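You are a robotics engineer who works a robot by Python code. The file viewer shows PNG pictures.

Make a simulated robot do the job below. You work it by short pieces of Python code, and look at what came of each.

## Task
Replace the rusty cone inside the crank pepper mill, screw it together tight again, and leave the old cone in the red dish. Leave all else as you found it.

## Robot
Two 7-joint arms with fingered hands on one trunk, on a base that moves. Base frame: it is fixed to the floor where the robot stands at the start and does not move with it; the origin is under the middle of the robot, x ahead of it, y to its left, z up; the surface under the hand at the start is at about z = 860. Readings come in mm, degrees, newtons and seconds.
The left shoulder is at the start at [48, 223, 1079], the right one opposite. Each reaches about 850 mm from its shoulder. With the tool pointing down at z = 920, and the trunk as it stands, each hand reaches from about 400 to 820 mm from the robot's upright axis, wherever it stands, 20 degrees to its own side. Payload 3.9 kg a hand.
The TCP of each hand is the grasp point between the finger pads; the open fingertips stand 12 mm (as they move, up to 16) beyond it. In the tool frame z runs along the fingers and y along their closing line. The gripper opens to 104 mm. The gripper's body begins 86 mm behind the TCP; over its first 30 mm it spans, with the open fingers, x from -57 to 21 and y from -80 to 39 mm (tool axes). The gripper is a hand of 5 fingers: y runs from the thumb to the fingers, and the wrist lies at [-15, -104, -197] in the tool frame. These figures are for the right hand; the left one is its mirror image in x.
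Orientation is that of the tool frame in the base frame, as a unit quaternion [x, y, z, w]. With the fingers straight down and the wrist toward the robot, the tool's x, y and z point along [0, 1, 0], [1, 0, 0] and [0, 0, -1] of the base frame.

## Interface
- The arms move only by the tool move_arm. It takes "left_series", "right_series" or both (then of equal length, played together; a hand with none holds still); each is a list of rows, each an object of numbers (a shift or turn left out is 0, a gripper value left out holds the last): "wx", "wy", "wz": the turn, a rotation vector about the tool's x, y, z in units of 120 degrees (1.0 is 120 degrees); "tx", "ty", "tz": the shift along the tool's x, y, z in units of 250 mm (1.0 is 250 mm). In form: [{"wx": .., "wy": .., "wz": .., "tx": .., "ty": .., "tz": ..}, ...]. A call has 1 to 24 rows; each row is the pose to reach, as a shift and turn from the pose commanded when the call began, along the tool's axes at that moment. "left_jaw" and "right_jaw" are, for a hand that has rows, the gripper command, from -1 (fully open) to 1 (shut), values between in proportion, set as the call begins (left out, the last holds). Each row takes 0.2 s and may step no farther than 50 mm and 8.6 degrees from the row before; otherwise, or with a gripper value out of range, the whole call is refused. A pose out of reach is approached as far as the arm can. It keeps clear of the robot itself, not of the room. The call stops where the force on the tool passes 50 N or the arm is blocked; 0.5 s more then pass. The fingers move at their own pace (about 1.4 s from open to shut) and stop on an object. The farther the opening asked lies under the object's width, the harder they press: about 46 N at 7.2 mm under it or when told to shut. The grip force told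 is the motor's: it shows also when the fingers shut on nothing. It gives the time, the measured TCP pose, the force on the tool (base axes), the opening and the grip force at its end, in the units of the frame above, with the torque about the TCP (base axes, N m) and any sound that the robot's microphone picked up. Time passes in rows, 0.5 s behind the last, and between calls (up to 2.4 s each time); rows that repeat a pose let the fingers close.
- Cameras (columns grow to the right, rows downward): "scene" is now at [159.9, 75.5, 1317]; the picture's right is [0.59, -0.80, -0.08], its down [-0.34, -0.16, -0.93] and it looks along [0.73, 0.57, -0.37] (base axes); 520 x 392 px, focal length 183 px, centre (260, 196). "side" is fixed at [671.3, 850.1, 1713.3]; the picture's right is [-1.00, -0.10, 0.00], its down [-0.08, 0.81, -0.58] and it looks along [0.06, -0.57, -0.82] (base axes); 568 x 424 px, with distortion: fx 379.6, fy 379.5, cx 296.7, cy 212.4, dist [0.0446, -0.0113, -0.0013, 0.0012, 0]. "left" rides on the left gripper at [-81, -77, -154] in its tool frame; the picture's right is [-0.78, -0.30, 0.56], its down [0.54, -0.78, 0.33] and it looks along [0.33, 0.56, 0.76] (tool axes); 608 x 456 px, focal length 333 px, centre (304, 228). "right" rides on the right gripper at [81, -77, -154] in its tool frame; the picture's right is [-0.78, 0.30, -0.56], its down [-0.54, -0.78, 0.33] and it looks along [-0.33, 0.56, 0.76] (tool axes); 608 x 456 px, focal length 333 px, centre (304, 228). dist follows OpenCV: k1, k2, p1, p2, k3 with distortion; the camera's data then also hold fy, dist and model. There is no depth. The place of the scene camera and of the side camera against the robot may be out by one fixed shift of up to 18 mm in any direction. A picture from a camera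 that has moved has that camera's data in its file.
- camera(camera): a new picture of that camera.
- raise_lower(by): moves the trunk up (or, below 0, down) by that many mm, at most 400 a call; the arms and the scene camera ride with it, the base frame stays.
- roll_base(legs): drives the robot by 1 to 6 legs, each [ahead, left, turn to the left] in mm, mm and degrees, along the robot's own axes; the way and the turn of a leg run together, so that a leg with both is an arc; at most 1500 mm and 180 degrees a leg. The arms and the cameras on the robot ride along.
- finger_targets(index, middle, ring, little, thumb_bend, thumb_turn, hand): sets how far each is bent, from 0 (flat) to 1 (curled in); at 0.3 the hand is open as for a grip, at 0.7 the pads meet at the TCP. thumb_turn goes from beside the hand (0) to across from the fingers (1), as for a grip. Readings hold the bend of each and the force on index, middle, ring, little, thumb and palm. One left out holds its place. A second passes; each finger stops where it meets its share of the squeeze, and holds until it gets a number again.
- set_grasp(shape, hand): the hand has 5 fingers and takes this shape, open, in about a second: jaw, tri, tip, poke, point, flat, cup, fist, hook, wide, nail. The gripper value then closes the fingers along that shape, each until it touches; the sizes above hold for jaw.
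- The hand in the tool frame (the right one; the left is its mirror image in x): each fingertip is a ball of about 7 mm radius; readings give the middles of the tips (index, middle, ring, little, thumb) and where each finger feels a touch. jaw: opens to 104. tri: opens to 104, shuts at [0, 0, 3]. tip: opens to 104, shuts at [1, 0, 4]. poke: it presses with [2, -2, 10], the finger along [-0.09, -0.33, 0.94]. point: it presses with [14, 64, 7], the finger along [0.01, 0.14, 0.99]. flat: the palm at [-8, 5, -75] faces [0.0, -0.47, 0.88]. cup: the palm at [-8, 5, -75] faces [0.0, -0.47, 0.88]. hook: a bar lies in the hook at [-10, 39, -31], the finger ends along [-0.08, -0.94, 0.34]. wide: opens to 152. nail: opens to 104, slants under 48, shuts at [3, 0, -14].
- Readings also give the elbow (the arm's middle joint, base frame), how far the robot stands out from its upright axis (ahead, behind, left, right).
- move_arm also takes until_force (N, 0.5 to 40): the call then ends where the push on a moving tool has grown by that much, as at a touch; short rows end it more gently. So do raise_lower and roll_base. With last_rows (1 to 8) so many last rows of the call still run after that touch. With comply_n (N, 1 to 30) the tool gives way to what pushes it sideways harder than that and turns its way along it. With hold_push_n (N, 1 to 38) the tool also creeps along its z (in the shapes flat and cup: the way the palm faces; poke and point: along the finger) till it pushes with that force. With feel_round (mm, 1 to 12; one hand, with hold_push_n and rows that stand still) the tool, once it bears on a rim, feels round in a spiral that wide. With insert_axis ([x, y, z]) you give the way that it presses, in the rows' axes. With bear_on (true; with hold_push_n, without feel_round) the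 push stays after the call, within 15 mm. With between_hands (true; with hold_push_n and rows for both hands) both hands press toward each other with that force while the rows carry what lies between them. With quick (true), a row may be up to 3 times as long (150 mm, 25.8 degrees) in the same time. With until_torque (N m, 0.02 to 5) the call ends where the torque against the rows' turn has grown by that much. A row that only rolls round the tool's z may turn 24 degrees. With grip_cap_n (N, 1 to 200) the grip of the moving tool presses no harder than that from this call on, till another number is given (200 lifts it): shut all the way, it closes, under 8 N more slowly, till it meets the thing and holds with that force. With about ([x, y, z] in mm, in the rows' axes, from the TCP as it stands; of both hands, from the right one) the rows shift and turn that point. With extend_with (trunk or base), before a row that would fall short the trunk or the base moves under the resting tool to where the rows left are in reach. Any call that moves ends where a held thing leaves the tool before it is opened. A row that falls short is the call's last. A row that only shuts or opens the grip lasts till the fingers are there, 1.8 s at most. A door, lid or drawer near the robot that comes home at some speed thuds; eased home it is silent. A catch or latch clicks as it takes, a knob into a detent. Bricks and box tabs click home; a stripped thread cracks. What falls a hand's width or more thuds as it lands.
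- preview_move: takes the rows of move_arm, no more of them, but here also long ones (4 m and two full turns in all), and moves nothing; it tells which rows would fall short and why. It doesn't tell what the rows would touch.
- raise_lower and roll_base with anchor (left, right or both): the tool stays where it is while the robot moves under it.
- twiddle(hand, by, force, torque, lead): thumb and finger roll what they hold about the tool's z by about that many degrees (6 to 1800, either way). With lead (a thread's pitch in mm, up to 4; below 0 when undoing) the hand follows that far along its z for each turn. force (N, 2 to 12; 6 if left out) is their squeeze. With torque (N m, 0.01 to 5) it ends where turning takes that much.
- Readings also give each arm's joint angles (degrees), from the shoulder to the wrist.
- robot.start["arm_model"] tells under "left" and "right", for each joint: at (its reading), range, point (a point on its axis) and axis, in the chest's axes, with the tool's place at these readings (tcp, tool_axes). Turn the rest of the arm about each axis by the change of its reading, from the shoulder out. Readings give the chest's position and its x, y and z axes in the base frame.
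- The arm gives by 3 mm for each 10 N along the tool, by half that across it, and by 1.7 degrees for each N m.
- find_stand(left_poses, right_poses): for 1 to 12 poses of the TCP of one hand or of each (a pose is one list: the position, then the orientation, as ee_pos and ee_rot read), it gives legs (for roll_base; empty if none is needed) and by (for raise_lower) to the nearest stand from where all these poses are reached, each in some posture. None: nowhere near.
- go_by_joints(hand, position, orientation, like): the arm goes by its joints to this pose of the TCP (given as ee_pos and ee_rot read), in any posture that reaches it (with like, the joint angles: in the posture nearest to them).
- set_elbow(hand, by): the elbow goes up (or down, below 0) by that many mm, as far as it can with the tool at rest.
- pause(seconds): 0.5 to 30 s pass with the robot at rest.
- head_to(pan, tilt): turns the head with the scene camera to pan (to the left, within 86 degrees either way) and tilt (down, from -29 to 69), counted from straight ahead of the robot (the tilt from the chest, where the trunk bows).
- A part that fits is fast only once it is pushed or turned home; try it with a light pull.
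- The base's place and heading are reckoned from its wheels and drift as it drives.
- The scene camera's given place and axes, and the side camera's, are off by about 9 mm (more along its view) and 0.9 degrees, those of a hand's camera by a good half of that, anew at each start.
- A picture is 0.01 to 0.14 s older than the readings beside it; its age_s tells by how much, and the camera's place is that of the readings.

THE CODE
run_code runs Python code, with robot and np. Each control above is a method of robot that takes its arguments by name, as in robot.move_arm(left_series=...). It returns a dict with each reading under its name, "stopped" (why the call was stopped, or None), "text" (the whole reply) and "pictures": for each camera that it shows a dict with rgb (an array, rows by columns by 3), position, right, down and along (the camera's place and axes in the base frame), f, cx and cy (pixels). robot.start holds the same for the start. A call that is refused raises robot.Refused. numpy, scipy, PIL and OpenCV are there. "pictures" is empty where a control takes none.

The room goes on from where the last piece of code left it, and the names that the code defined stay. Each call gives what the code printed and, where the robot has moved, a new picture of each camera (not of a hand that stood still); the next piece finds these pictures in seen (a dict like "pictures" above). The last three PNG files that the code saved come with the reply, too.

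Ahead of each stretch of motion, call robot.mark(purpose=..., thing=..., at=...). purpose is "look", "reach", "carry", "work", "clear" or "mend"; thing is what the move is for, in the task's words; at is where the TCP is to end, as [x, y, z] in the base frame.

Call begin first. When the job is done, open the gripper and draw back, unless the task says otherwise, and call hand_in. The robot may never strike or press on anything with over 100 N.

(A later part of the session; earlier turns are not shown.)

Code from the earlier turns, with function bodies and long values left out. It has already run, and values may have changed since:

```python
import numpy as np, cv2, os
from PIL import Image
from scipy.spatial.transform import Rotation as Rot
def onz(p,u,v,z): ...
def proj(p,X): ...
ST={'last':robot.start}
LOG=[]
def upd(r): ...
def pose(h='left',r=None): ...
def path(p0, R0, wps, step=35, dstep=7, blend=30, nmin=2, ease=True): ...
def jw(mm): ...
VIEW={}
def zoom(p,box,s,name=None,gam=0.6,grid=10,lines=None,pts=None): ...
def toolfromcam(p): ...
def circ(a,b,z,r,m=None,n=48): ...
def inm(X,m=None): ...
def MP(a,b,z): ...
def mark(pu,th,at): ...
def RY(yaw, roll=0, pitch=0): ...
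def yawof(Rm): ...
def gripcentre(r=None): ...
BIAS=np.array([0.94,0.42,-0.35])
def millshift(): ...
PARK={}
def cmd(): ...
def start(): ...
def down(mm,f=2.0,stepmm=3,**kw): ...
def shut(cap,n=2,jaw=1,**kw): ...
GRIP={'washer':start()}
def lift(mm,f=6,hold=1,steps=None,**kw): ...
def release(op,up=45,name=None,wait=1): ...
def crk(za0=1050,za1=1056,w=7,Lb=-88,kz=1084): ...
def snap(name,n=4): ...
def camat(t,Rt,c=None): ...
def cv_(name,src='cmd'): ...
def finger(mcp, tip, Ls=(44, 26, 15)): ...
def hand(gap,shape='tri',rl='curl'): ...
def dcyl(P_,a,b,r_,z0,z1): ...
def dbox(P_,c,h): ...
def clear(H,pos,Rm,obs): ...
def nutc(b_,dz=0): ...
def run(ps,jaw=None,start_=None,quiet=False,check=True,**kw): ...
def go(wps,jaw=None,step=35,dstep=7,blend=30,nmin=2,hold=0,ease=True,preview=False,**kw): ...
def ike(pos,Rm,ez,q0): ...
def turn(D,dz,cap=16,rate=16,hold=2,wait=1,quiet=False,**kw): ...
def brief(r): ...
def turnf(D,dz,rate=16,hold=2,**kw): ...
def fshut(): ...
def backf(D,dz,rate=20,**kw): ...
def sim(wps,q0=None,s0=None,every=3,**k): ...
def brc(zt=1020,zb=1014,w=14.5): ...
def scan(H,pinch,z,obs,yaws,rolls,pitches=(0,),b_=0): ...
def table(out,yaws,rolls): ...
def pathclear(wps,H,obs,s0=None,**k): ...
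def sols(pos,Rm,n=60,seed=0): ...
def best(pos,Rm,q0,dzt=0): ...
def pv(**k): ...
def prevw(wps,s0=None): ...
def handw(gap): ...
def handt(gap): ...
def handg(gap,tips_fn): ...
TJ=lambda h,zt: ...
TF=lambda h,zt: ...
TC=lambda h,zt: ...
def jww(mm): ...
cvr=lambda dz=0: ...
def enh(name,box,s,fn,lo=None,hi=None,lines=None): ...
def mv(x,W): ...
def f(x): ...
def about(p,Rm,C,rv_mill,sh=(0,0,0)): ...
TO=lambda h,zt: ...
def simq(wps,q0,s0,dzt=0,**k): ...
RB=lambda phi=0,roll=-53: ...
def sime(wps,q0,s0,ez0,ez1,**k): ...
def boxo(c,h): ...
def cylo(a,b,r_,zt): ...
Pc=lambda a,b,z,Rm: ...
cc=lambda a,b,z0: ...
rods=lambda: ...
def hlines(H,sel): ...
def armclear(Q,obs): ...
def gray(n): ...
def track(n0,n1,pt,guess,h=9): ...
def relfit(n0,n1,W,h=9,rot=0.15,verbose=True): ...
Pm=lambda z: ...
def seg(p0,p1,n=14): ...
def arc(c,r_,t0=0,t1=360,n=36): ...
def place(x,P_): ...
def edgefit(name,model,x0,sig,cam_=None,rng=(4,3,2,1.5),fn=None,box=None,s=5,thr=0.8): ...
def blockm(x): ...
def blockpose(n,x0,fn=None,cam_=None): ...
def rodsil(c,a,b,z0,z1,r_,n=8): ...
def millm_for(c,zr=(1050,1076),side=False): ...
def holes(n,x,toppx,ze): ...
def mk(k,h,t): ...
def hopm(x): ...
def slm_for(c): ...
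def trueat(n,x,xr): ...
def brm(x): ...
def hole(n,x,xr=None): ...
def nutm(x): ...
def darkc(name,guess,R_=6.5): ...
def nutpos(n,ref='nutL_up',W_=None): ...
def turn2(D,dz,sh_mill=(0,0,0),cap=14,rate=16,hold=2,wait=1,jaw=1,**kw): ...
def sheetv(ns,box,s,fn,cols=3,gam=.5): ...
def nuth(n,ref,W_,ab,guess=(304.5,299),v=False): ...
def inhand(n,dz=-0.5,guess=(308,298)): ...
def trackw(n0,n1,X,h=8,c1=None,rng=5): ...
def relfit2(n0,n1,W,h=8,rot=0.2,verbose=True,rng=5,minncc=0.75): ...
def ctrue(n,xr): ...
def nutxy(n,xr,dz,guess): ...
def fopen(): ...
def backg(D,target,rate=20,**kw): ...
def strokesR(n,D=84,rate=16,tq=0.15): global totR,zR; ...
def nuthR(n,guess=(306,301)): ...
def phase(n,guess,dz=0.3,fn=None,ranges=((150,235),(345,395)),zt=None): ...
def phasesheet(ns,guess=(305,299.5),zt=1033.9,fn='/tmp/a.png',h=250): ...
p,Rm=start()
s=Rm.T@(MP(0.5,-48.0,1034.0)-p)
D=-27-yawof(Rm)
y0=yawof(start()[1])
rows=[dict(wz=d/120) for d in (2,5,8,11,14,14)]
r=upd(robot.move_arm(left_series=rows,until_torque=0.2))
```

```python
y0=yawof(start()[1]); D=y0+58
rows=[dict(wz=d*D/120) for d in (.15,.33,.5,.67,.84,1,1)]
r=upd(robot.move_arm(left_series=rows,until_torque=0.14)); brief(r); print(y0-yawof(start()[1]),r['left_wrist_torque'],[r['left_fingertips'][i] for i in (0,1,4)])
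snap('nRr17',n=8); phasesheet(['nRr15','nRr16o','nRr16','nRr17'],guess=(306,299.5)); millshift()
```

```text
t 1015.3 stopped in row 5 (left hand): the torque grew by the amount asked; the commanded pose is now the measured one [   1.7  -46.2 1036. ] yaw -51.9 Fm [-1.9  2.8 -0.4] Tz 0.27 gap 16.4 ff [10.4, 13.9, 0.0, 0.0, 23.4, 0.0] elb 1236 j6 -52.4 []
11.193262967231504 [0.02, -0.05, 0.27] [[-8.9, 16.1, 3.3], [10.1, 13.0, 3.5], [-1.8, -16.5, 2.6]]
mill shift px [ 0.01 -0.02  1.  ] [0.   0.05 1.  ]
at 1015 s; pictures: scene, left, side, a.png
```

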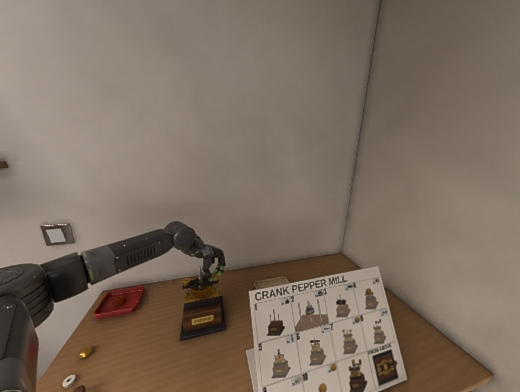

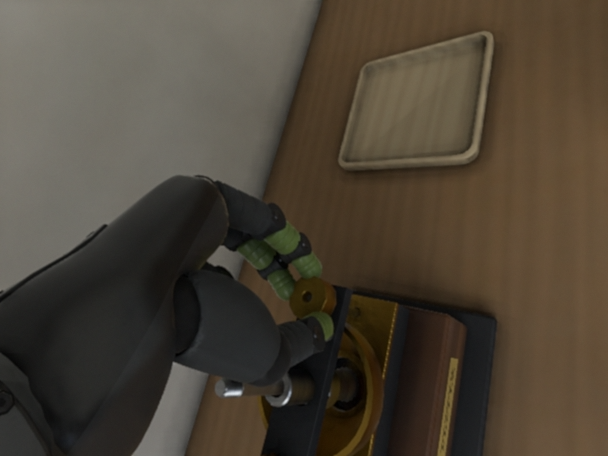

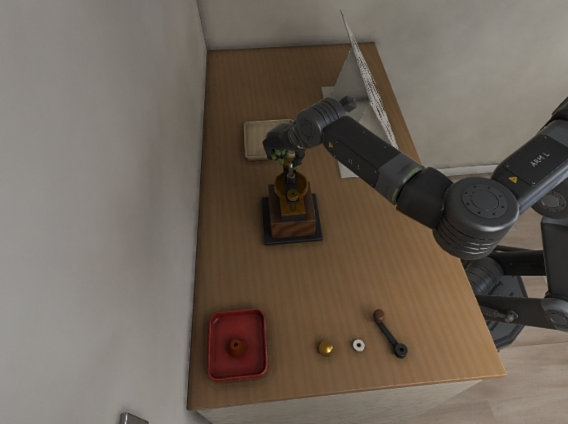

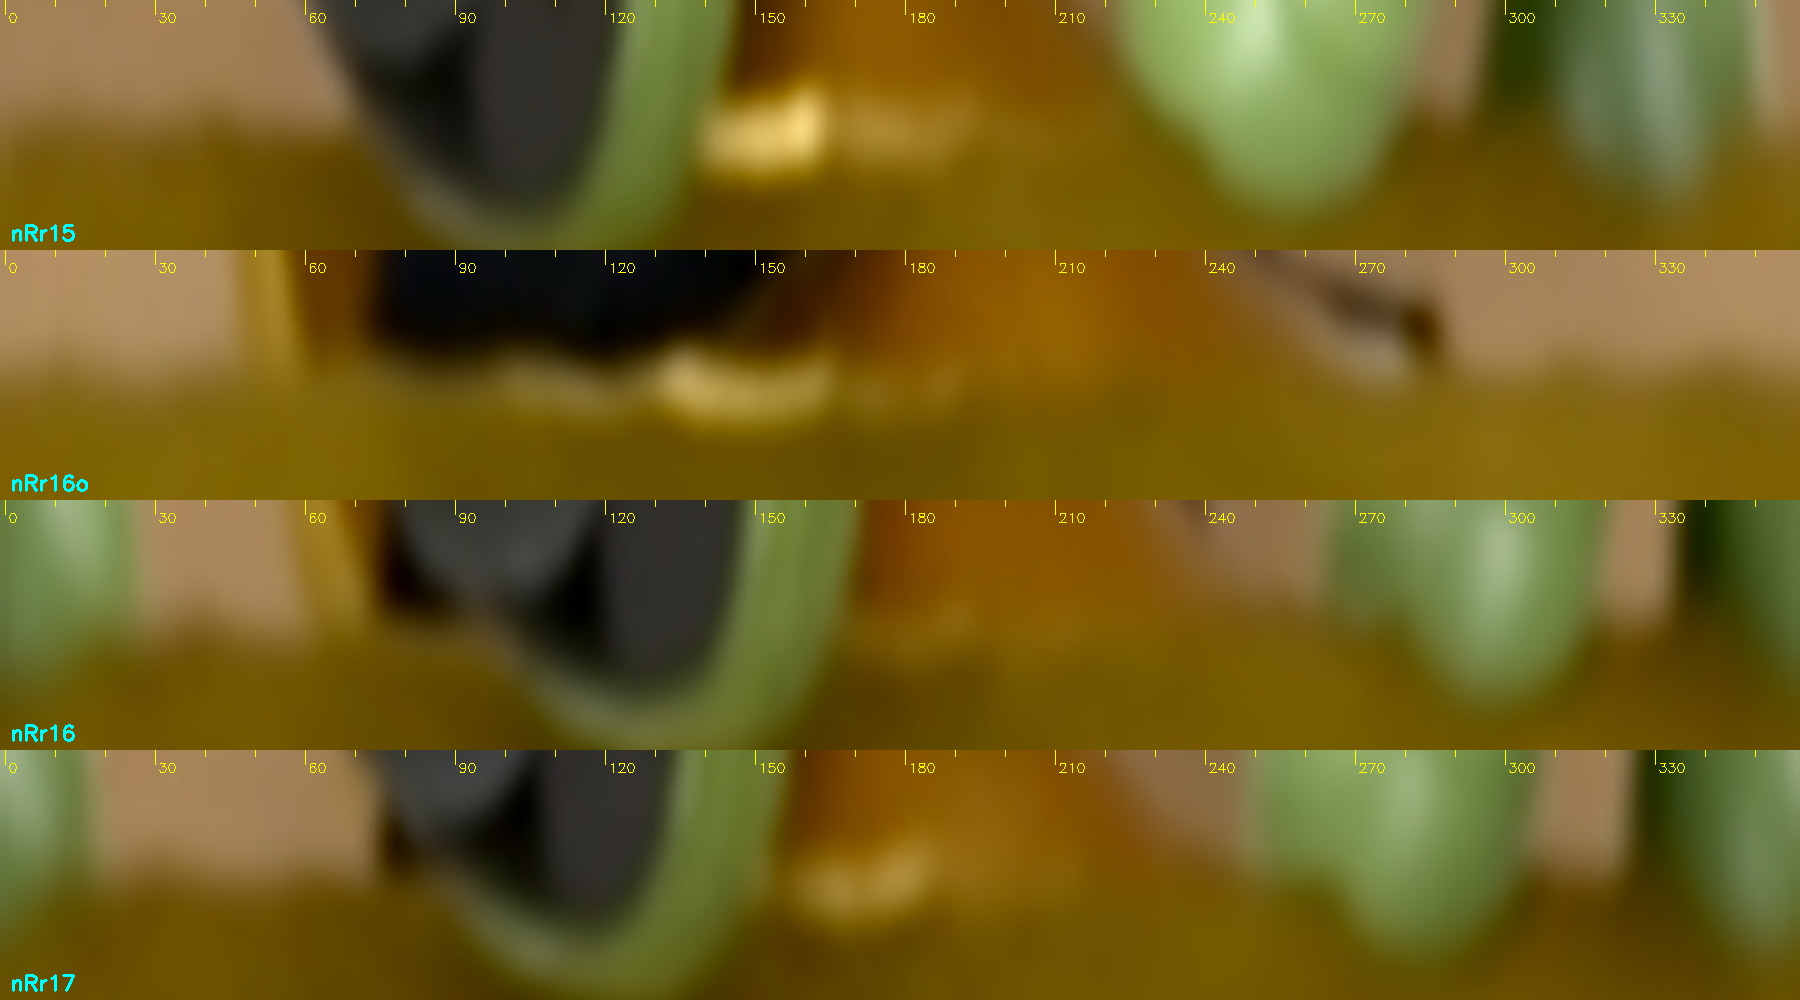

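```python
print([l for r_ in LOG[-14:] for l in r_['text'].split('\n') if not l.startswith(('time','left_','right_','trunk travel','robot x','stands out','chest','head pan','left joints allow'))])
for n in ['wash4','crank1','crank2','crank3','crank_down','crank_parked']:
    t,Rr=VIEW[n]['cmd']; print(n,inm(t).round(2),round(yawof(Rr),2),(Rr.T@[0,0,-1]).round(3))
print(inm(PARK['crank'][0]),inm(GRIP['crank'][0]))
for r_ in LOG:
    if 'left_joint angles' not in r_: continue
    pp,RR=pose('left',r_); m=inm(pp+BIAS); t_=r_['time']
    if 183<t_<216:
        print(t_,m.round(1),round(yawof(RR),1),'gf',r_['left_grasp_force'],r_['left_finger_gap'],r_['left_shape'],r_['left_ft_force'],r_['left_wrist_torque'],r_['left_joint angles'],round(r_['left_elbow'][2]),[r_['left_fingertips'][i] for i in (0,1,4)])
sheetv(['crank1','crank2','crank3','crank_down','crank_parked','wash_parked'],(180,140,608,456),1.5,'/tmp/a.png')
```

```text
['stopped in row 5 (left hand): the torque grew by the amount asked; the commanded pose is now the measured one']
Traceback (most recent call last):
  File "code240", line 3, in <module>
    t,Rr=VIEW[n]['cmd']; print(n,inm(t).round(2),round(yawof(Rr),2),(Rr.T@[0,0,-1]).round(3))
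         ~~~~~~~^^^^^^^
KeyError: 'cmd'
at 1015 s; pictures: none, as the robot has not moved
```

```python
for n in ['cap5','cap_free','cap_up','cap_down','cap_parked','wash1','wash2','wash3','wash4','wash_down','wash_parked','crank1','crank2','crank3','crank_down','crank_parked']:
    c=cv_(n); t,Rr=VIEW[n]['cmd'] if 'cmd' in VIEW[n] else (c['t'],c['R']) if 't' in c else toolfromcam(VIEW[n]); print(n,'cmd' in VIEW[n],'fit' in VIEW[n],inm(t).round(2),round(yawof(Rr),2),(Rr.T@[0,0,-1]).round(3))
print(inm(PARK['crank'][0]),inm(GRIP['crank'][0]))
for r_ in LOG:
    if 'left_joint angles' not in r_: continue
    pp,RR=pose('left',r_); m=inm(pp+BIAS); t_=r_['time']
    if 165<t_<216:
        print(t_,m.round(1),round(yawof(RR),1),'gf',r_['left_grasp_force'],r_['left_finger_gap'],r_['left_ft_force'],r_['left_wrist_torque'],r_['left_joint angles'],round(r_['left_elbow'][2]),[r_['left_fingertips'][i] for i in (0,1,4)])
ims=[zoom(VIEW[n],(180,100,608,456),1.5,None,gam=.5).copy() for n in ['crank1','crank2','crank3','crank_down','crank_parked','wash_parked']]
Image.fromarray(np.vstack([np.hstack(ims[:3]),np.hstack(ims[3:])])).save('/tmp/a.png')
```

```text
cap5 False False [  -0.69    2.52 1079.75] -90.63 [-0.01  0.    1.  ]
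cap_free False False [   0.03   -0.08 1085.54] 45.35 [-0.  0.  1.]
cap_up False False [  -0.56   -0.84 1108.89] 45.1 [-0.    0.01  1.  ]
cap_down False False [-39.64 345.26 872.31] 35.0 [ 0. -0.  1.]
cap_parked False False [-40.91 344.9  917.48] 35.04 [ 0. -0.  1.]
wash1 False False [   1.58   -2.13 1105.09] -0.03 [-0.01 -0.    1.  ]
wash2 False False [  -0.76   -0.06 1067.44] 0.07 [0. 0. 1.]
wash3 False False [  -0.87   -0.02 1067.82] 0.04 [0. 0. 1.]
wash4 False False [  -1.06   -0.98 1100.58] 0.04 [0. 0. 1.]
wash_down False False [-111.78  344.56  871.83] 24.74 [-0.  0.  1.]
wash_parked False False [-112.46  343.9   913.76] 24.75 [-0.  0.  1.]
crank1 True False [   0.33   -0.03 1055.4 ] -0.0 [-0. -0.  1.]
crank2 True False [   0.24   -0.21 1055.5 ] 0.0 [-0. -0.  1.]
crank3 True False [   0.24   -0.21 1105.5 ] -0.0 [-0. -0.  1.]
crank_down True False [-194.9   365.13  873.4 ] 25.0 [-0.07  0.    1.  ]
crank_parked True False [-195.01  365.11  918.35] 25.0 [-0.07  0.    1.  ]
[-194.9   365.13  873.4 ] [   0.24   -0.21 1055.5 ]
166.0 [-40.9 344.8 917.8] 35.1 gf 0.1 42.5 [0.7, -0.9, 0.0] [-0.03, 0.0, -0.02] [121.0, 133.5, -114.7, 98.2, 37.3, -72.1, 62.3] 1116 [[-9.9, 27.9, 3.9], [9.7, 28.1, 4.0], [0.5, -29.0, 3.2]]
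169.8 [   1.7   -0.9 1104.4] -0.0 gf 0.1 42.5 [0.6, 0.2, 1.1] [-0.02, -0.01, 0.01] [110.0, 88.6, -96.3, 101.7, 59.3, -87.0, 63.7] 1236 [[-9.9, 27.9, 3.9], [9.7, 28.1, 4.0], [0.5, -29.0, 3.2]]
171.1 [   0.7    0.8 1067. ] -0.0 gf 0.2 38.3 [0.1, 0.2, 0.1] [-0.01, -0.02, 0.01] [106.0, 90.3, -98.5, 103.2, 57.8, -81.7, 66.9] 1228 [[-8.6, 25.2, 3.6], [9.1, 26.1, 2.9], [0.1, -26.8, 3.0]]
173.1 [   0.5    0.8 1067.2] -0.0 gf 5.8 18.1 [-1.0, 0.2, -0.8] [0.01, -0.02, 0.01] [106.0, 90.3, -98.4, 103.2, 57.8, -81.7, 66.9] 1228 [[-9.1, 15.1, 4.0], [9.2, 13.4, 2.9], [-0.1, -16.5, 3.1]]
175.1 [  -0.     1.1 1100. ] -0.0 gf 5.6 18.0 [-0.6, -1.4, 0.1] [0.0, -0.02, -0.02] [108.0, 89.4, -94.8, 102.3, 59.4, -86.4, 64.0] 1233 [[-7.7, 14.5, 3.9], [9.3, 13.6, 3.9], [-0.1, -16.5, 3.1]]
178.9 [-112.4  345.5  880.8] 24.7 gf 5.8 17.5 [0.4, -0.5, 0.0] [0.0, -0.03, 0.01] [103.4, 141.3, -118.5, 108.8, 38.4, -54.5, 66.2] 1166 [[-9.5, 15.0, 4.7], [9.1, 13.3, 3.1], [-0.1, -16.5, 3.1]]
180.8 [-111.5  346.2  871.6] 24.7 gf 5.5 17.6 [-0.7, -0.1, 0.7] [0.0, 0.01, -0.01] [94.2, 136.7, -120.1, 108.0, 37.8, -48.1, 75.9] 1201 [[-9.5, 15.0, 4.7], [9.1, 13.3, 3.1], [-0.1, -16.5, 3.1]]
183.4 [-111.5  344.1  915. ] 24.7 gf 0.1 43.3 [0.7, -0.5, 0.3] [-0.05, 0.0, 0.04] [88.6, 138.1, -111.5, 111.5, 44.3, -50.8, 72.9] 1227 [[-7.3, 28.4, 4.6], [8.5, 27.7, 4.3], [-0.1, -29.8, 2.9]]
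188.0 [   1.9   -0.4 1054.8] -0.2 gf 0.1 40.6 [-0.4, -0.2, 0.2] [0.01, 0.0, 0.03] [68.1, 90.4, -62.8, 103.0, 57.3, -79.6, 67.9] 1231 [[-7.6, 27.2, 4.7], [9.0, 26.5, 3.8], [-0.2, -27.9, 2.9]]
189.9 [   1.5   -1.2 1054.2] -0.2 gf 13.8 16.6 [-0.3, 0.5, -0.6] [0.0, 0.0, 0.02] [68.0, 90.3, -62.9, 103.0, 57.2, -79.5, 68.0] 1231 [[-9.3, 13.1, 4.1], [7.7, 12.7, 4.6], [-0.8, -20.1, 2.8]]
192.6 [   1.3   -0.3 1105.4] -0.2 gf 17.7 15.4 [0.8, -0.9, -1.1] [0.04, 0.01, 0.0] [72.3, 88.7, -57.3, 101.7, 59.1, -87.9, 62.9] 1229 [[-7.7, 13.4, 4.3], [9.2, 13.0, 3.8], [-0.2, -18.8, 3.6]]
198.6 [-195.   366.5  883.6] 25.0 gf 17.7 15.5 [-0.1, 0.3, -0.5] [0.04, -0.01, 0.0] [76.2, 143.0, -121.8, 120.2, 26.8, -42.7, 92.7] 1284 [[-7.7, 13.4, 4.3], [9.2, 13.0, 3.8], [1.3, -18.2, 2.8]]
200.6 [-194.3  365.7  873.4] 25.1 gf 17.9 15.7 [-0.1, -0.9, 1.3] [-0.01, -0.01, -0.03] [69.9, 138.3, -123.3, 119.5, 21.1, -39.8, 104.3] 1302 [[-7.7, 13.4, 4.3], [9.6, 12.2, 3.9], [1.3, -18.2, 2.8]]
203.0 [-193.8  364.3  919.8] 25.1 gf 0.1 42.0 [0.8, 0.4, 0.4] [0.0, -0.01, -0.01] [58.7, 141.1, -114.0, 123.6, 26.9, -37.1, 104.9] 1350 [[-9.1, 28.3, 3.5], [8.9, 28.0, 4.3], [0.2, -28.8, 3.6]]
204.3 [-160.6  318.  1009. ] 12.2 gf 0.0 35.1 [-0.2, 0.3, -0.2] [0.02, 0.01, -0.02] [28.3, 146.7, -94.9, 125.2, 20.7, -13.2, 122.3] 1459 [[-9.6, 25.5, 3.8], [8.7, 24.1, 4.1], [0.2, -25.8, 2.5]]
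207.8 [  -0.7   47.6 1061.4] -45.0 gf 0.0 35.1 [-0.3, 1.0, 0.1] [-0.03, 0.0, 0.0] [-9.4, 135.6, -43.1, 95.1, 16.1, 21.0, 113.9] 1448 [[-9.6, 25.5, 3.8], [8.7, 24.1, 4.1], [0.2, -25.8, 2.5]]
209.0 [  -0.4   88.2 1114.4] -45.0 gf 0.1 35.1 [0.4, -0.9, 0.2] [0.03, 0.0, -0.02] [-3.0, 140.1, -50.1, 92.5, 15.8, 30.5, 113.7] 1469 [[-9.6, 25.5, 3.8], [8.7, 24.1, 4.1], [0.2, -25.8, 2.5]]
212.1 [   2.3   59.2 1123.8] -45.0 gf 0.1 35.1 [0.0, 0.5, 0.0] [0.01, 0.0, -0.01] [56.7, 105.7, -48.8, 92.1, 100.1, -60.8, -1.4] 1278 [[-9.6, 25.5, 3.8], [8.7, 24.1, 4.1], [0.2, -25.8, 2.5]]
214.2 [  -0.6   48.  1033.2] -42.9 gf 0.1 35.1 [0.1, -0.6, 0.0] [0.02, 0.0, 0.0] [52.4, 105.2, -61.0, 96.0, 96.1, -44.1, 4.3] 1279 [[-9.6, 25.5, 3.8], [8.7, 24.1, 4.1], [0.2, -25.8, 2.5]]
at 1015 s; pictures: a.png
```

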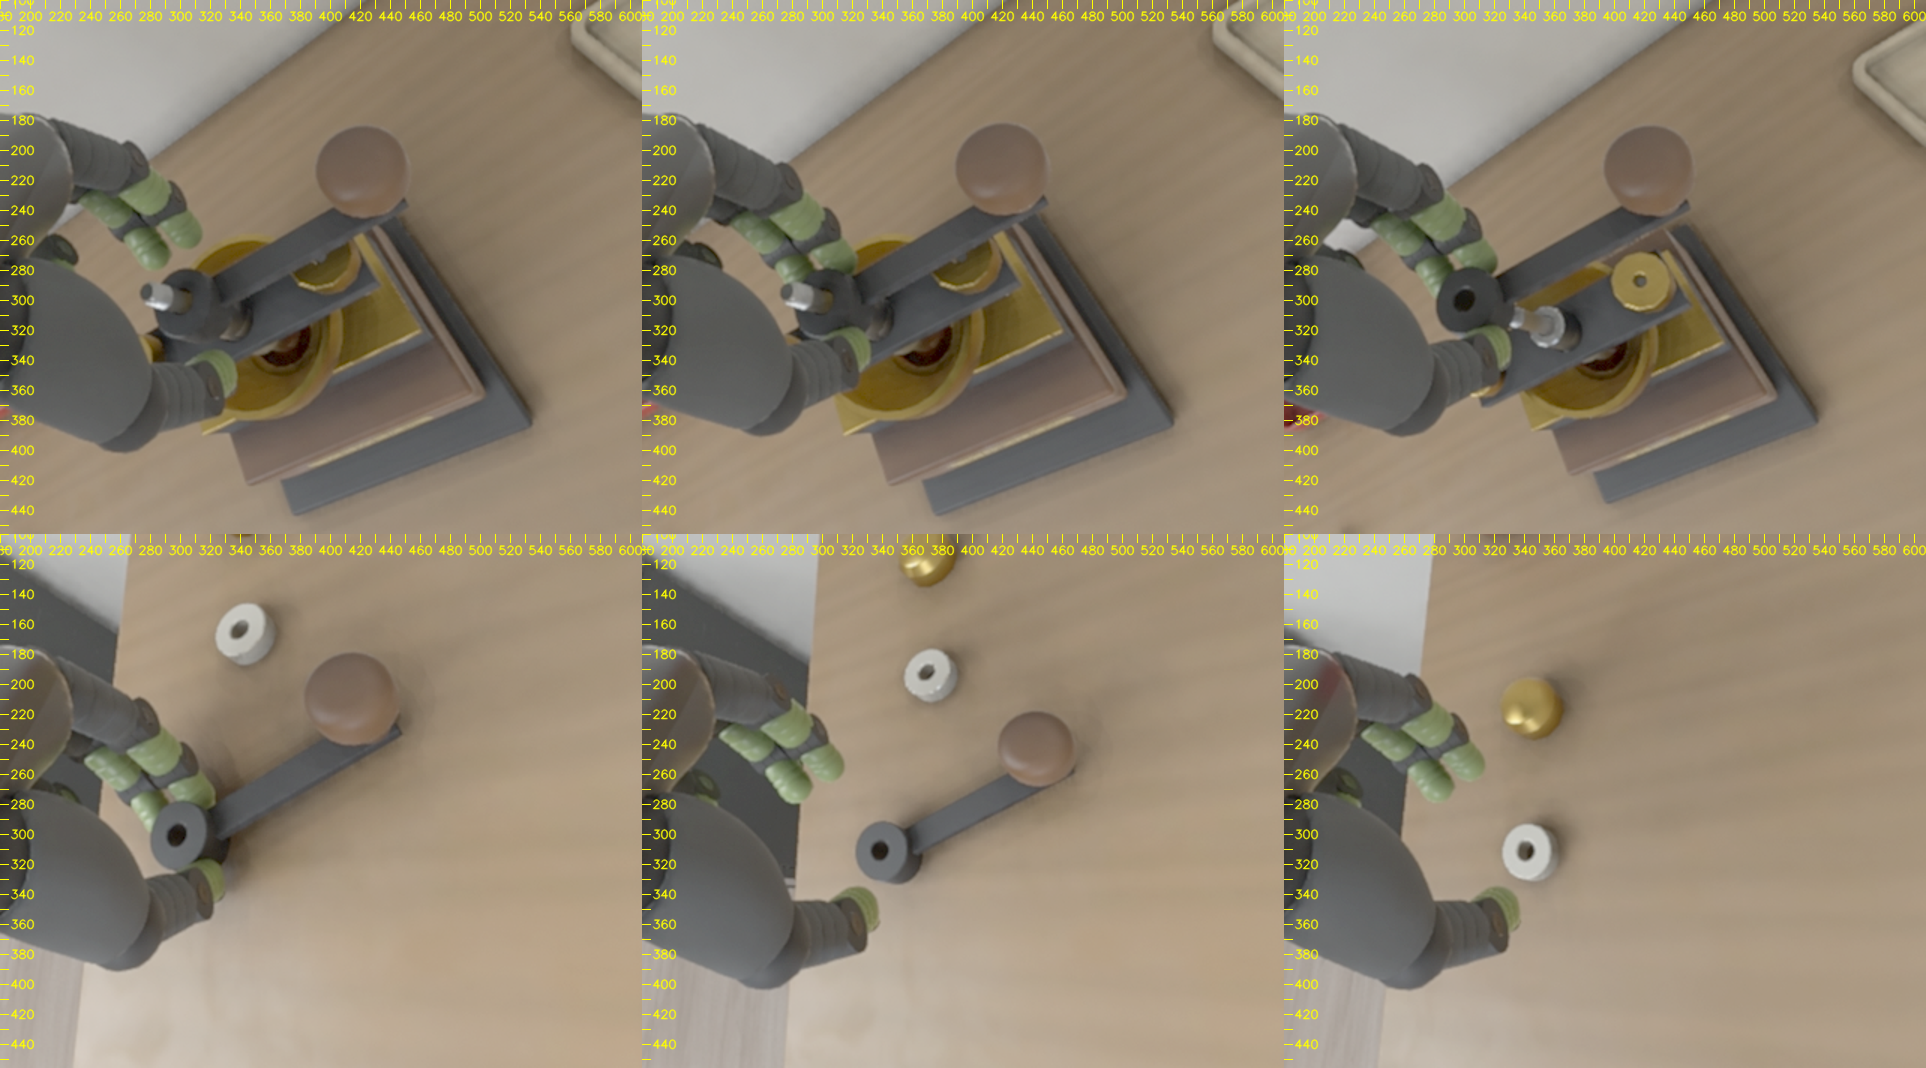

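```python
p,Rm=start(); q0=ST['last']['left_joint angles']; print(inm(p),yawof(Rm),q0)
pc,Rc_=PARK['crank']
def trip(wps,bl,s0,q0,pr=True):
    Q_=simq(wps,q0,s0,blend=bl)
    if pr: print(np.r_[Q_[::3],Q_[-1:]][:,:11].round(0))
    print('j2 max',Q_[:,1].max().round(0),'j6 range',Q_[:,5].min().round(0),Q_[:,5].max().round(0),'err',Q_[:,7].max().round(1),len(Q_)); return Q_
for ymid in (-20,15):
    wps=[(MP(0.8,-48,1070),RY(-50)),(MP(-5,-40,1112),RY(-35)),(MP(-30,60,1112),RY(ymid)),(MP(-120,270,1020),RY(25)),(pc+[0,0,75],Rc_),(pc+[0,0,25],Rc_)]
    bl=[12,20,50,60,25]
    Q_=trip(wps,bl,start(),q0)
    Q2=simq([(pc,Rc_)],Q_[-1,:7],wps[-1]); print(Q2[-1,:11].round(0))
    wb=[(pc+[0,0,50],Rc_),(MP(-110,270,1010),RY(25)),(MP(-15,60,1125),RY(8)),(MP(0,0,1125),RY(0)),(MP(0,0,1100),RY(0))]
    Q3=trip(wb,[25,60,30,12],(pc,Rc_),Q2[-1,:7])
```

```text
[   1.36  -47.06 1033.7 ] -52.19072886818657 [6.8, 88.2, -7.1, 91.3, 85.8, -52.4, 3.9]
[[  12.   86.   -8.   91.   83.  -57.    4.    0.  540.  415. 1224.]
 [  17.   92.   -9.   97.   77.  -64.   28.    0.  535.  423. 1263.]
 [  32.  117.  -43.  109.   84.  -46.   46.    0.  464.  465. 1373.]
 [  38.  128.  -61.  119.   71.  -42.   70.    0.  413.  485. 1403.]
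 [  44.  134.  -77.  124.   58.  -44.   90.    0.  376.  502. 1404.]
 [  50.  138.  -95.  125.   45.  -42.  100.    0.  342.  519. 1395.]
 [  61.  141. -115.  123.   28.  -38.  102.    0.  310.  542. 1358.]
 [  68.  138. -122.  120.   22.  -39.  105.    0.  317.  551. 1326.]]
j2 max 141.0 j6 range -64.0 -38.0 err 0.0 21
[  73.  136. -127.  117.   18.  -40.  106.    0.  322.  555. 1304.]
[[  70.  137. -124.  119.   21.  -40.  105.    0.  319.  553. 1317.]
 [  58.  137. -105.  124.   37.  -42.  100.    0.  334.  535. 1365.]
 [  53.  132.  -86.  123.   53.  -50.   95.    0.  369.  520. 1374.]
 [  50.  124.  -68.  120.   63.  -60.   87.    0.  413.  505. 1364.]
 [  47.  112.  -50.  112.   67.  -73.   78.    0.  470.  479. 1329.]
 [  49.   91.  -36.  102.   60.  -87.   65.    0.  535.  422. 1254.]
 [  48.   89.  -38.  102.   58.  -84.   65.    0.  540.  416. 1247.]]
j2 max 139.0 j6 range -87.0 -39.0 err 0.0 18
[[  12.   86.   -8.   91.   83.  -58.    4.    0.  540.  415. 1224.]
 [  17.   93.   -9.   97.   77.  -64.   28.    0.  534.  423. 1265.]
 [  21.  104.  -21.  105.   73.  -64.   56.    0.  514.  437. 1320.]
 [  22.  109.  -26.  109.   69.  -71.   78.    0.  501.  442. 1344.]
 [  30.  119.  -43.  116.   70.  -66.   91.    0.  461.  462. 1383.]
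 [  37.  130.  -66.  123.   63.  -52.   97.    0.  406.  484. 1410.]
 [  43.  137.  -87.  125.   50.  -42.  102.    0.  363.  503. 1412.]
 [  53.  140. -107.  125.   33.  -37.  105.    0.  324.  527. 1388.]
 [  65.  137. -122.  120.   20.  -38.  108.    0.  326.  547. 1334.]
 [  65.  137. -122.  120.   20.  -38.  108.    0.  326.  547. 1334.]]
j2 max 140.0 j6 range -75.0 -37.0 err 0.0 25
[  70.  135. -127.  117.   17.  -39.  110.    0.  332.  551. 1312.]
[[  67.  136. -124.  119.   19.  -39.  109.    0.  329.  549. 1325.]
 [  54.  137. -104.  124.   36.  -40.  104.    0.  342.  528. 1376.]
 [  48.  133.  -85.  123.   53.  -47.   98.    0.  374.  512. 1388.]
 [  44.  126.  -66.  120.   64.  -57.   89.    0.  414.  497. 1380.]
 [  40.  114.  -46.  112.   69.  -69.   80.    0.  467.  474. 1348.]
 [  41.   91.  -28.  102.   60.  -87.   65.    0.  535.  423. 1255.]
 [  39.   89.  -29.  102.   58.  -84.   65.    0.  540.  416. 1245.]]
j2 max 138.0 j6 range -87.0 -38.0 err 0.0 18
at 1015 s; pictures: scene, side
```

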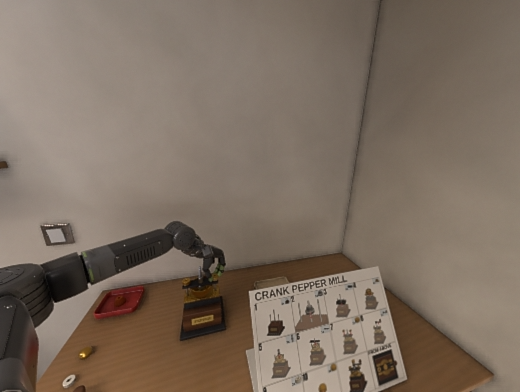

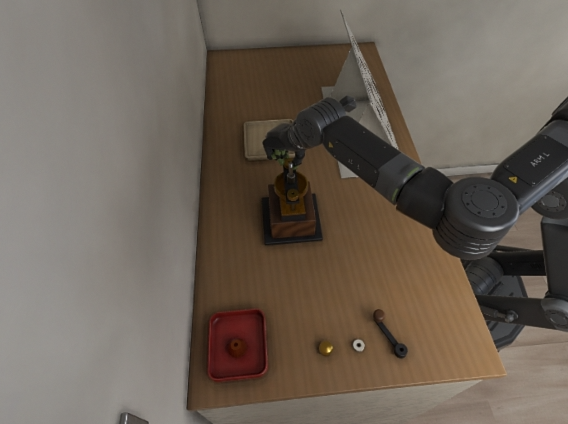

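```python
p,Rm=start()
p0=MP(0.8,-48,1035)
w1=[(MP(0.8,-48.3,1072),RY(-50)),(MP(-5,-40,1114),RY(-35)),(MP(-30,60,1114),RY(-10)),(MP(-115,265,1020),RY(25)),(pc+[0,0,75],Rc_),(pc+[0,0,27],Rc_)]
bl=[12,20,50,60,25]
_=pathclear(w1,hand(40),['rod','sleeve','bowl','box','capP','knob','table','sheet'],s0=(p0,Rm),blend=bl)
allp=[(p,Rm),(p0,Rm)]+path(p0,Rm,w1,blend=bl,step=38,dstep=7.5); print(len(allp))
mark('clear','right thumb nut',MP(-5,-40,1114))
k=7
print(inm(allp[k-1][0]))
r=run(allp[:k],jaw=jw(37)); snap('nRr18')
mark('reach','crank',pc)
r=run(allp[k:]+[allp[-1]],jaw=jw(40)); snap('crb1')
zoom(VIEW['nRr18'],(280,200,560,456),3.5,'/tmp/b.png',gam=.5)
c=cv_('crb1'); c0=cv_('crank_parked')
Xh=onz(c0,338.3,311.3,877.3); print(inm(Xh))
zoom(VIEW['crb1'],(270,170,490,360),5,'/tmp/a.png',gam=.5,lines=[proj(c,circ(*inm(Xh),12.3)),proj(c,circ(*inm(Xh),4.3))]);
```

```text
min clear ((11.6, 'sleeve', 'thumb'), array([   1.,  -48., 1039.]))
22
[ -13.67   -5.32 1114.  ]
t 1018.2 stop None | mill [ -14.55   -3.97 1114.16] yaw -26.4 err [-0.88  1.35  0.16] rot [ 0.    0.07 -0.08] F [ 0.13  1.1  -0.2 ]  Tq [-0.    0.04 -0.01] gap 36.5 gf 0.1 ff [0.0, 0.0, 0.1, 0.0, 0.1, 0.0] tips [[-8.8, 24.5, 4.7], [9.3, 24.9, 3.0], [-0.1, -26.2, 3.1]] 
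   joints [22.7, 106.6, -24.8, 103.0, 81.3, -55.2, 40.9] elbow [ 510.  439. 1333.]
t 1022.3 stop None | mill [-196.06  366.72  902.18] yaw 24.9 err [-1.17  1.58  1.78] rot [ 0.01 -0.01 -0.11] F [-0.62 -0.99  0.  ]  Tq [ 0.01 -0.01  0.03] gap 38.4 gf 0.0 ff [0.0, 0.0, 0.0, 0.1, 0.0, 0.1] tips [[-7.7, 27.2, 3.3], [8.1, 26.6, 4.1], [-0.1, -27.5, 3.5]] 
   joints [64.5, 137.6, -121.0, 120.4, 20.6, -38.3, 107.9] elbow [ 324.  546. 1338.]
[-196.36  367.85  877.3 ]
at 1022 s; pictures: scene, left, side, b.png, a.png
```

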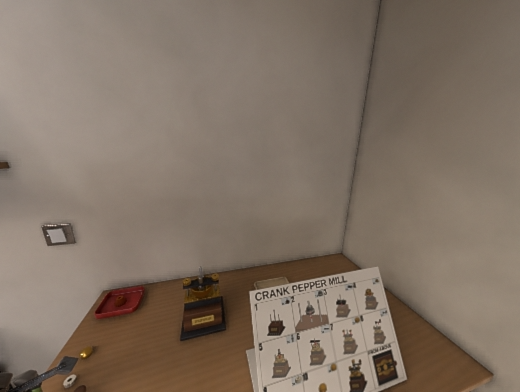

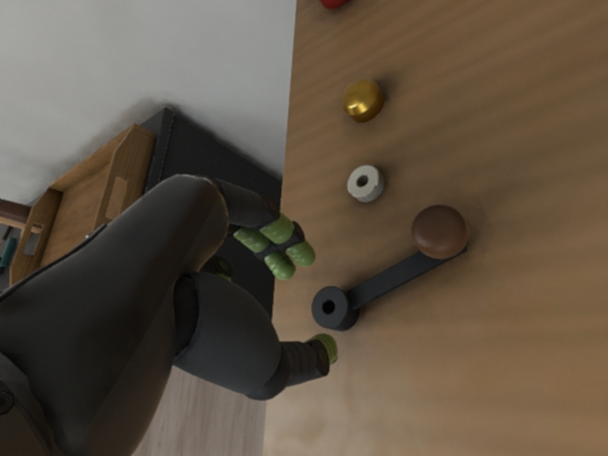

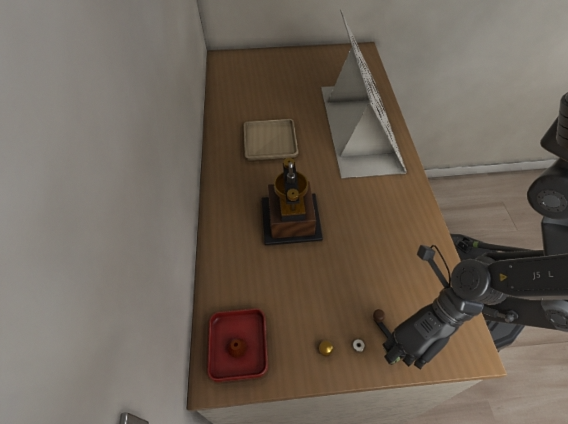

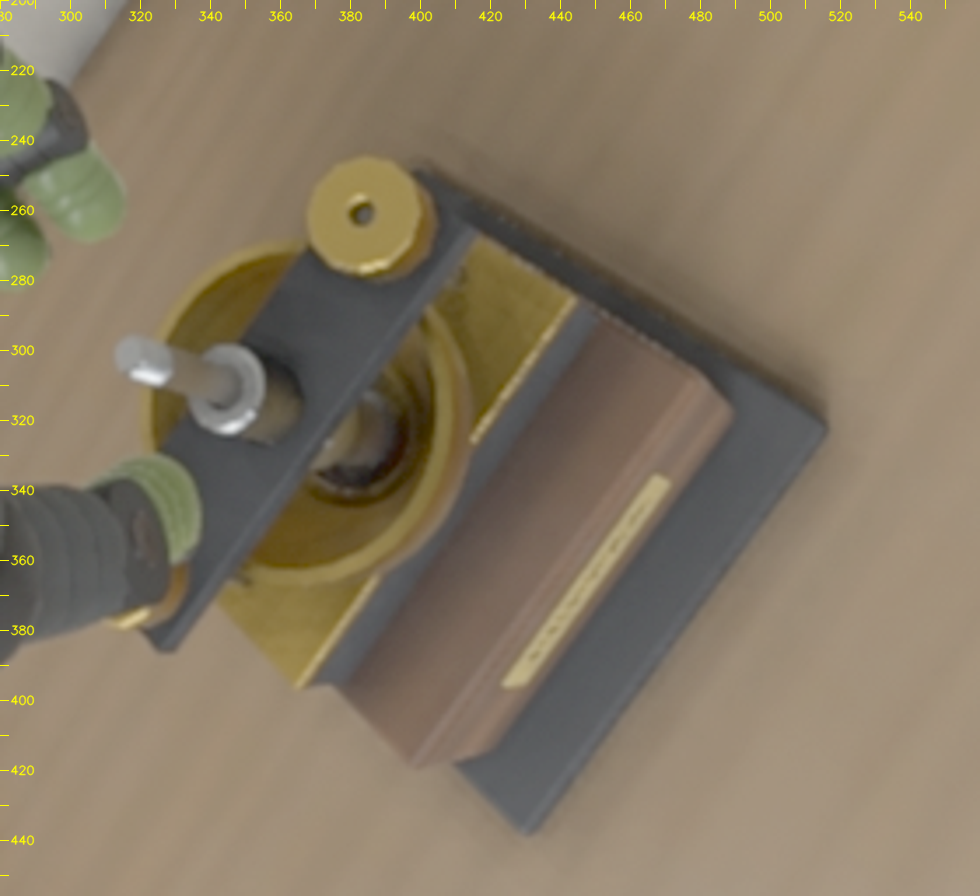

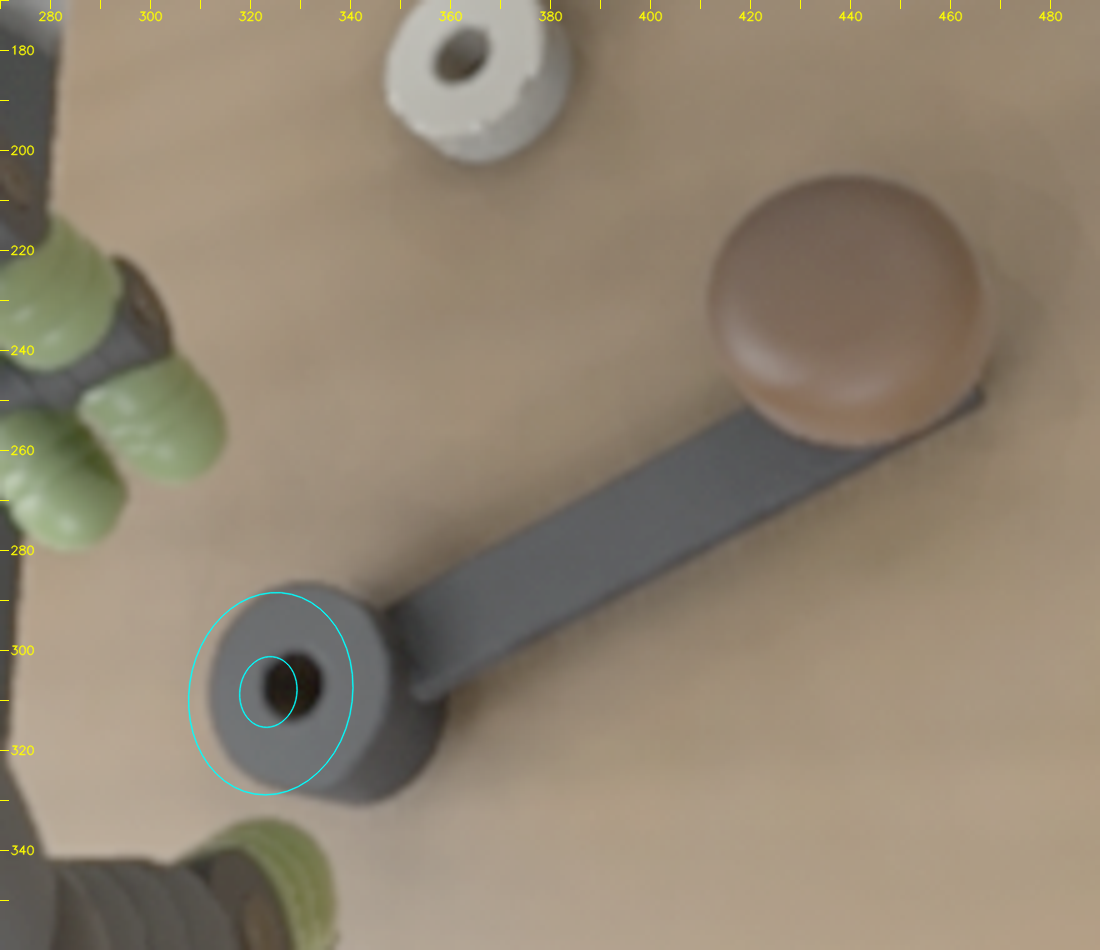

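```python
ns=['crank1','cap5','cap_up','wash4','crb1','crank_parked']
ims=[zoom(VIEW[n],(120,60,608,456),1.3,None,gam=.5,grid=20).copy() for n in ns]
Image.fromarray(np.vstack([np.hstack(ims[:3]),np.hstack(ims[3:])])).save('/tmp/a.png')
ims=[zoom(VIEW[n],(270,170,470,350),4.5,None,gam=.45).copy() for n in ['crank1','crank3']]
Image.fromarray(np.hstack(ims)).save('/tmp/b.png')
```

```text
at 1022 s; pictures: a.png, b.png
```

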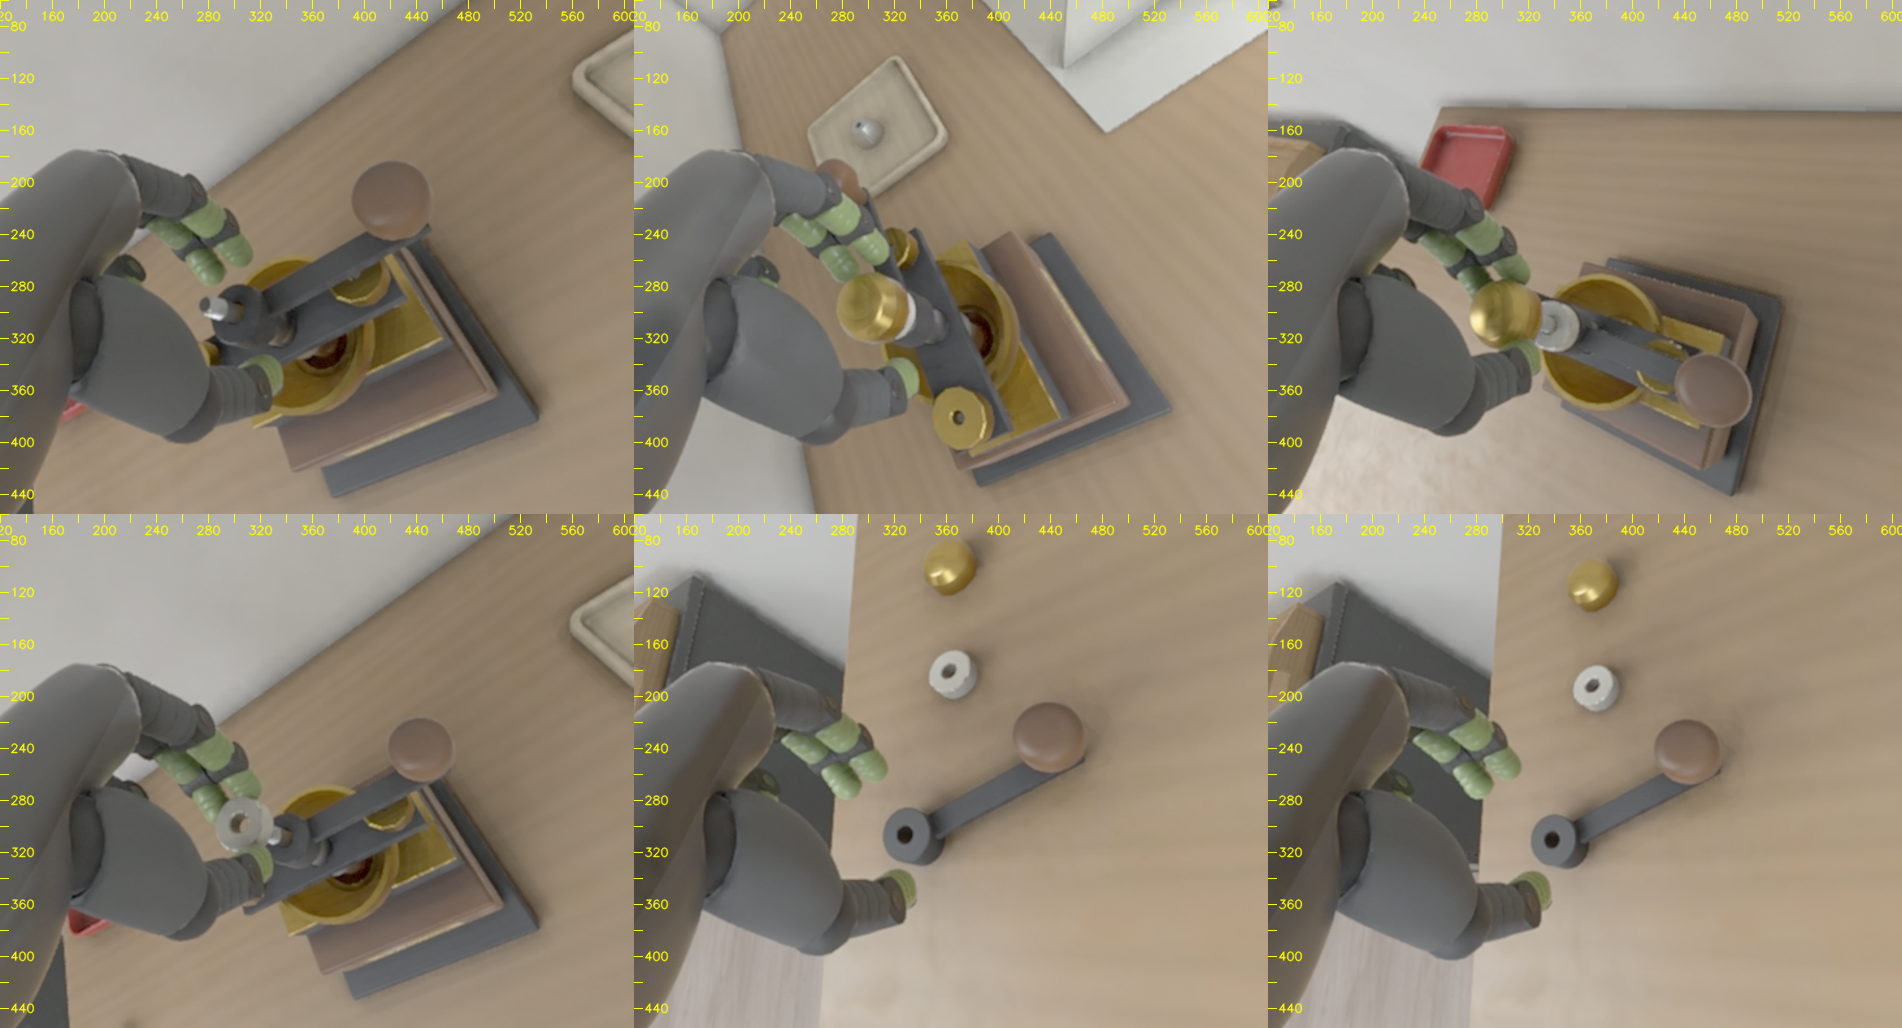

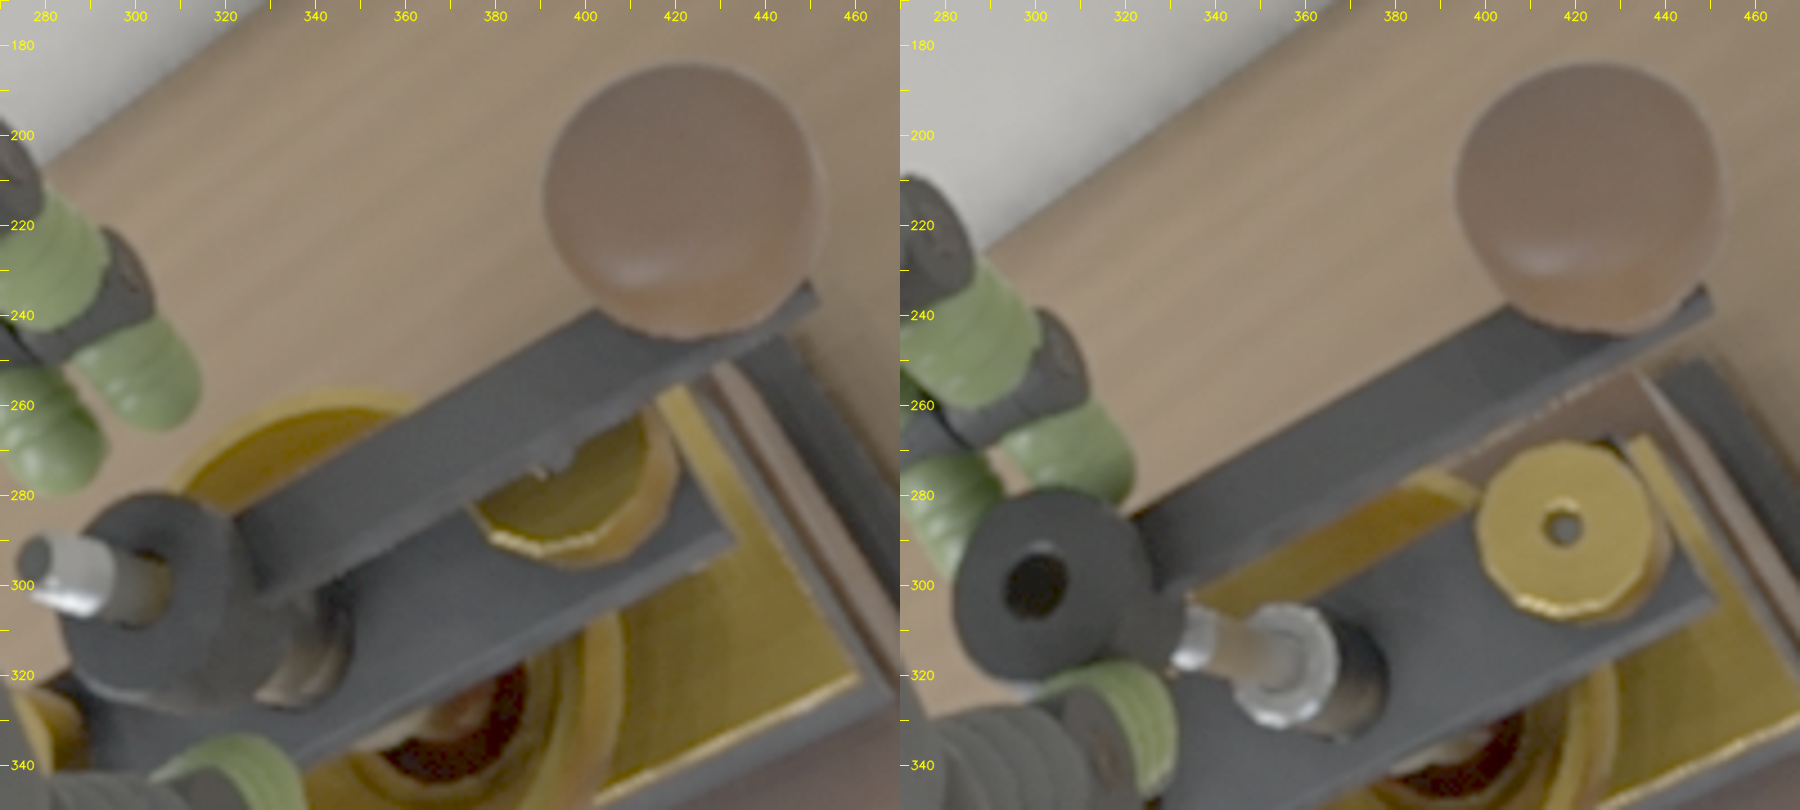

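```python
def crm_for(n,hubarcs=((60,300),),side=True):
    cam_=inm(cv_(n)['position'])
    def m(x):
        rh,ro,w,d,t,L,Lk,hk,rk,rz=x[6:16]
        Rr=Rot.from_rotvec(np.radians(x[3:6])).as_matrix(); o=Rr.T@(cam_-x[:3])
        K=np.array([0,-Lk,hk]); S=np.array([rk,rk,rz]); v=(o-K)/S; D=np.linalg.norm(v); v/=D
        e1=np.cross(v,[0,1,0]); e1/=np.linalg.norm(e1); e2=np.cross(v,e1); th=np.linspace(0,2*np.pi,40)
        sil=K+S*(v/D+np.sqrt(1-1/D**2)*(np.cos(th)[:,None]*e1+np.sin(th)[:,None]*e2))
        out=[sil,seg((w,-16,-d),(w,-58,-d),16),seg((-w,-16,-d-t),(-w,-L+1.5,-d-t),22),seg((-w,-L,-d-.4),(-w,-L,-d-t+.4),4)]
        out+=[arc((0,0,0),ro,a0,a1,int(abs(a1-a0)/12)+2) for a0,a1 in hubarcs]
        if side: out.append(arc((0,0,0),rh,n=20))
        return out
    return m
g0=[4.3,12.3,6.3,5,3.5,86,78,12,14,12]
x,sd,rms=edgefit('crank3',crm_for('crank3',((50,150),(190,330))),[0,0,1109,0,0,0]+g0,[2,2,.3,.3,.3,3]+[.3,.1,1,1.5,1,5,5,3,2,2],rng=(7,5,3,2,1.5),fn='/tmp/a.png',box=(270,170,470,350),s=5)
print(x.round(2),sd.round(2),rms); xc3=x
```

```text
[  -0.35   -0.03 1109.07    5.16    0.01    0.67    4.19   12.6     6.01
    7.83    3.69   84.7    78.58   15.64   12.86   16.96] [0.16 0.18 0.31 0.82 0.29 0.37 0.06 0.09 0.22 0.53 1.   0.28 0.27 0.43
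 0.11 0.38] 0.23007683882486188
at 1022 s; pictures: a.png
```

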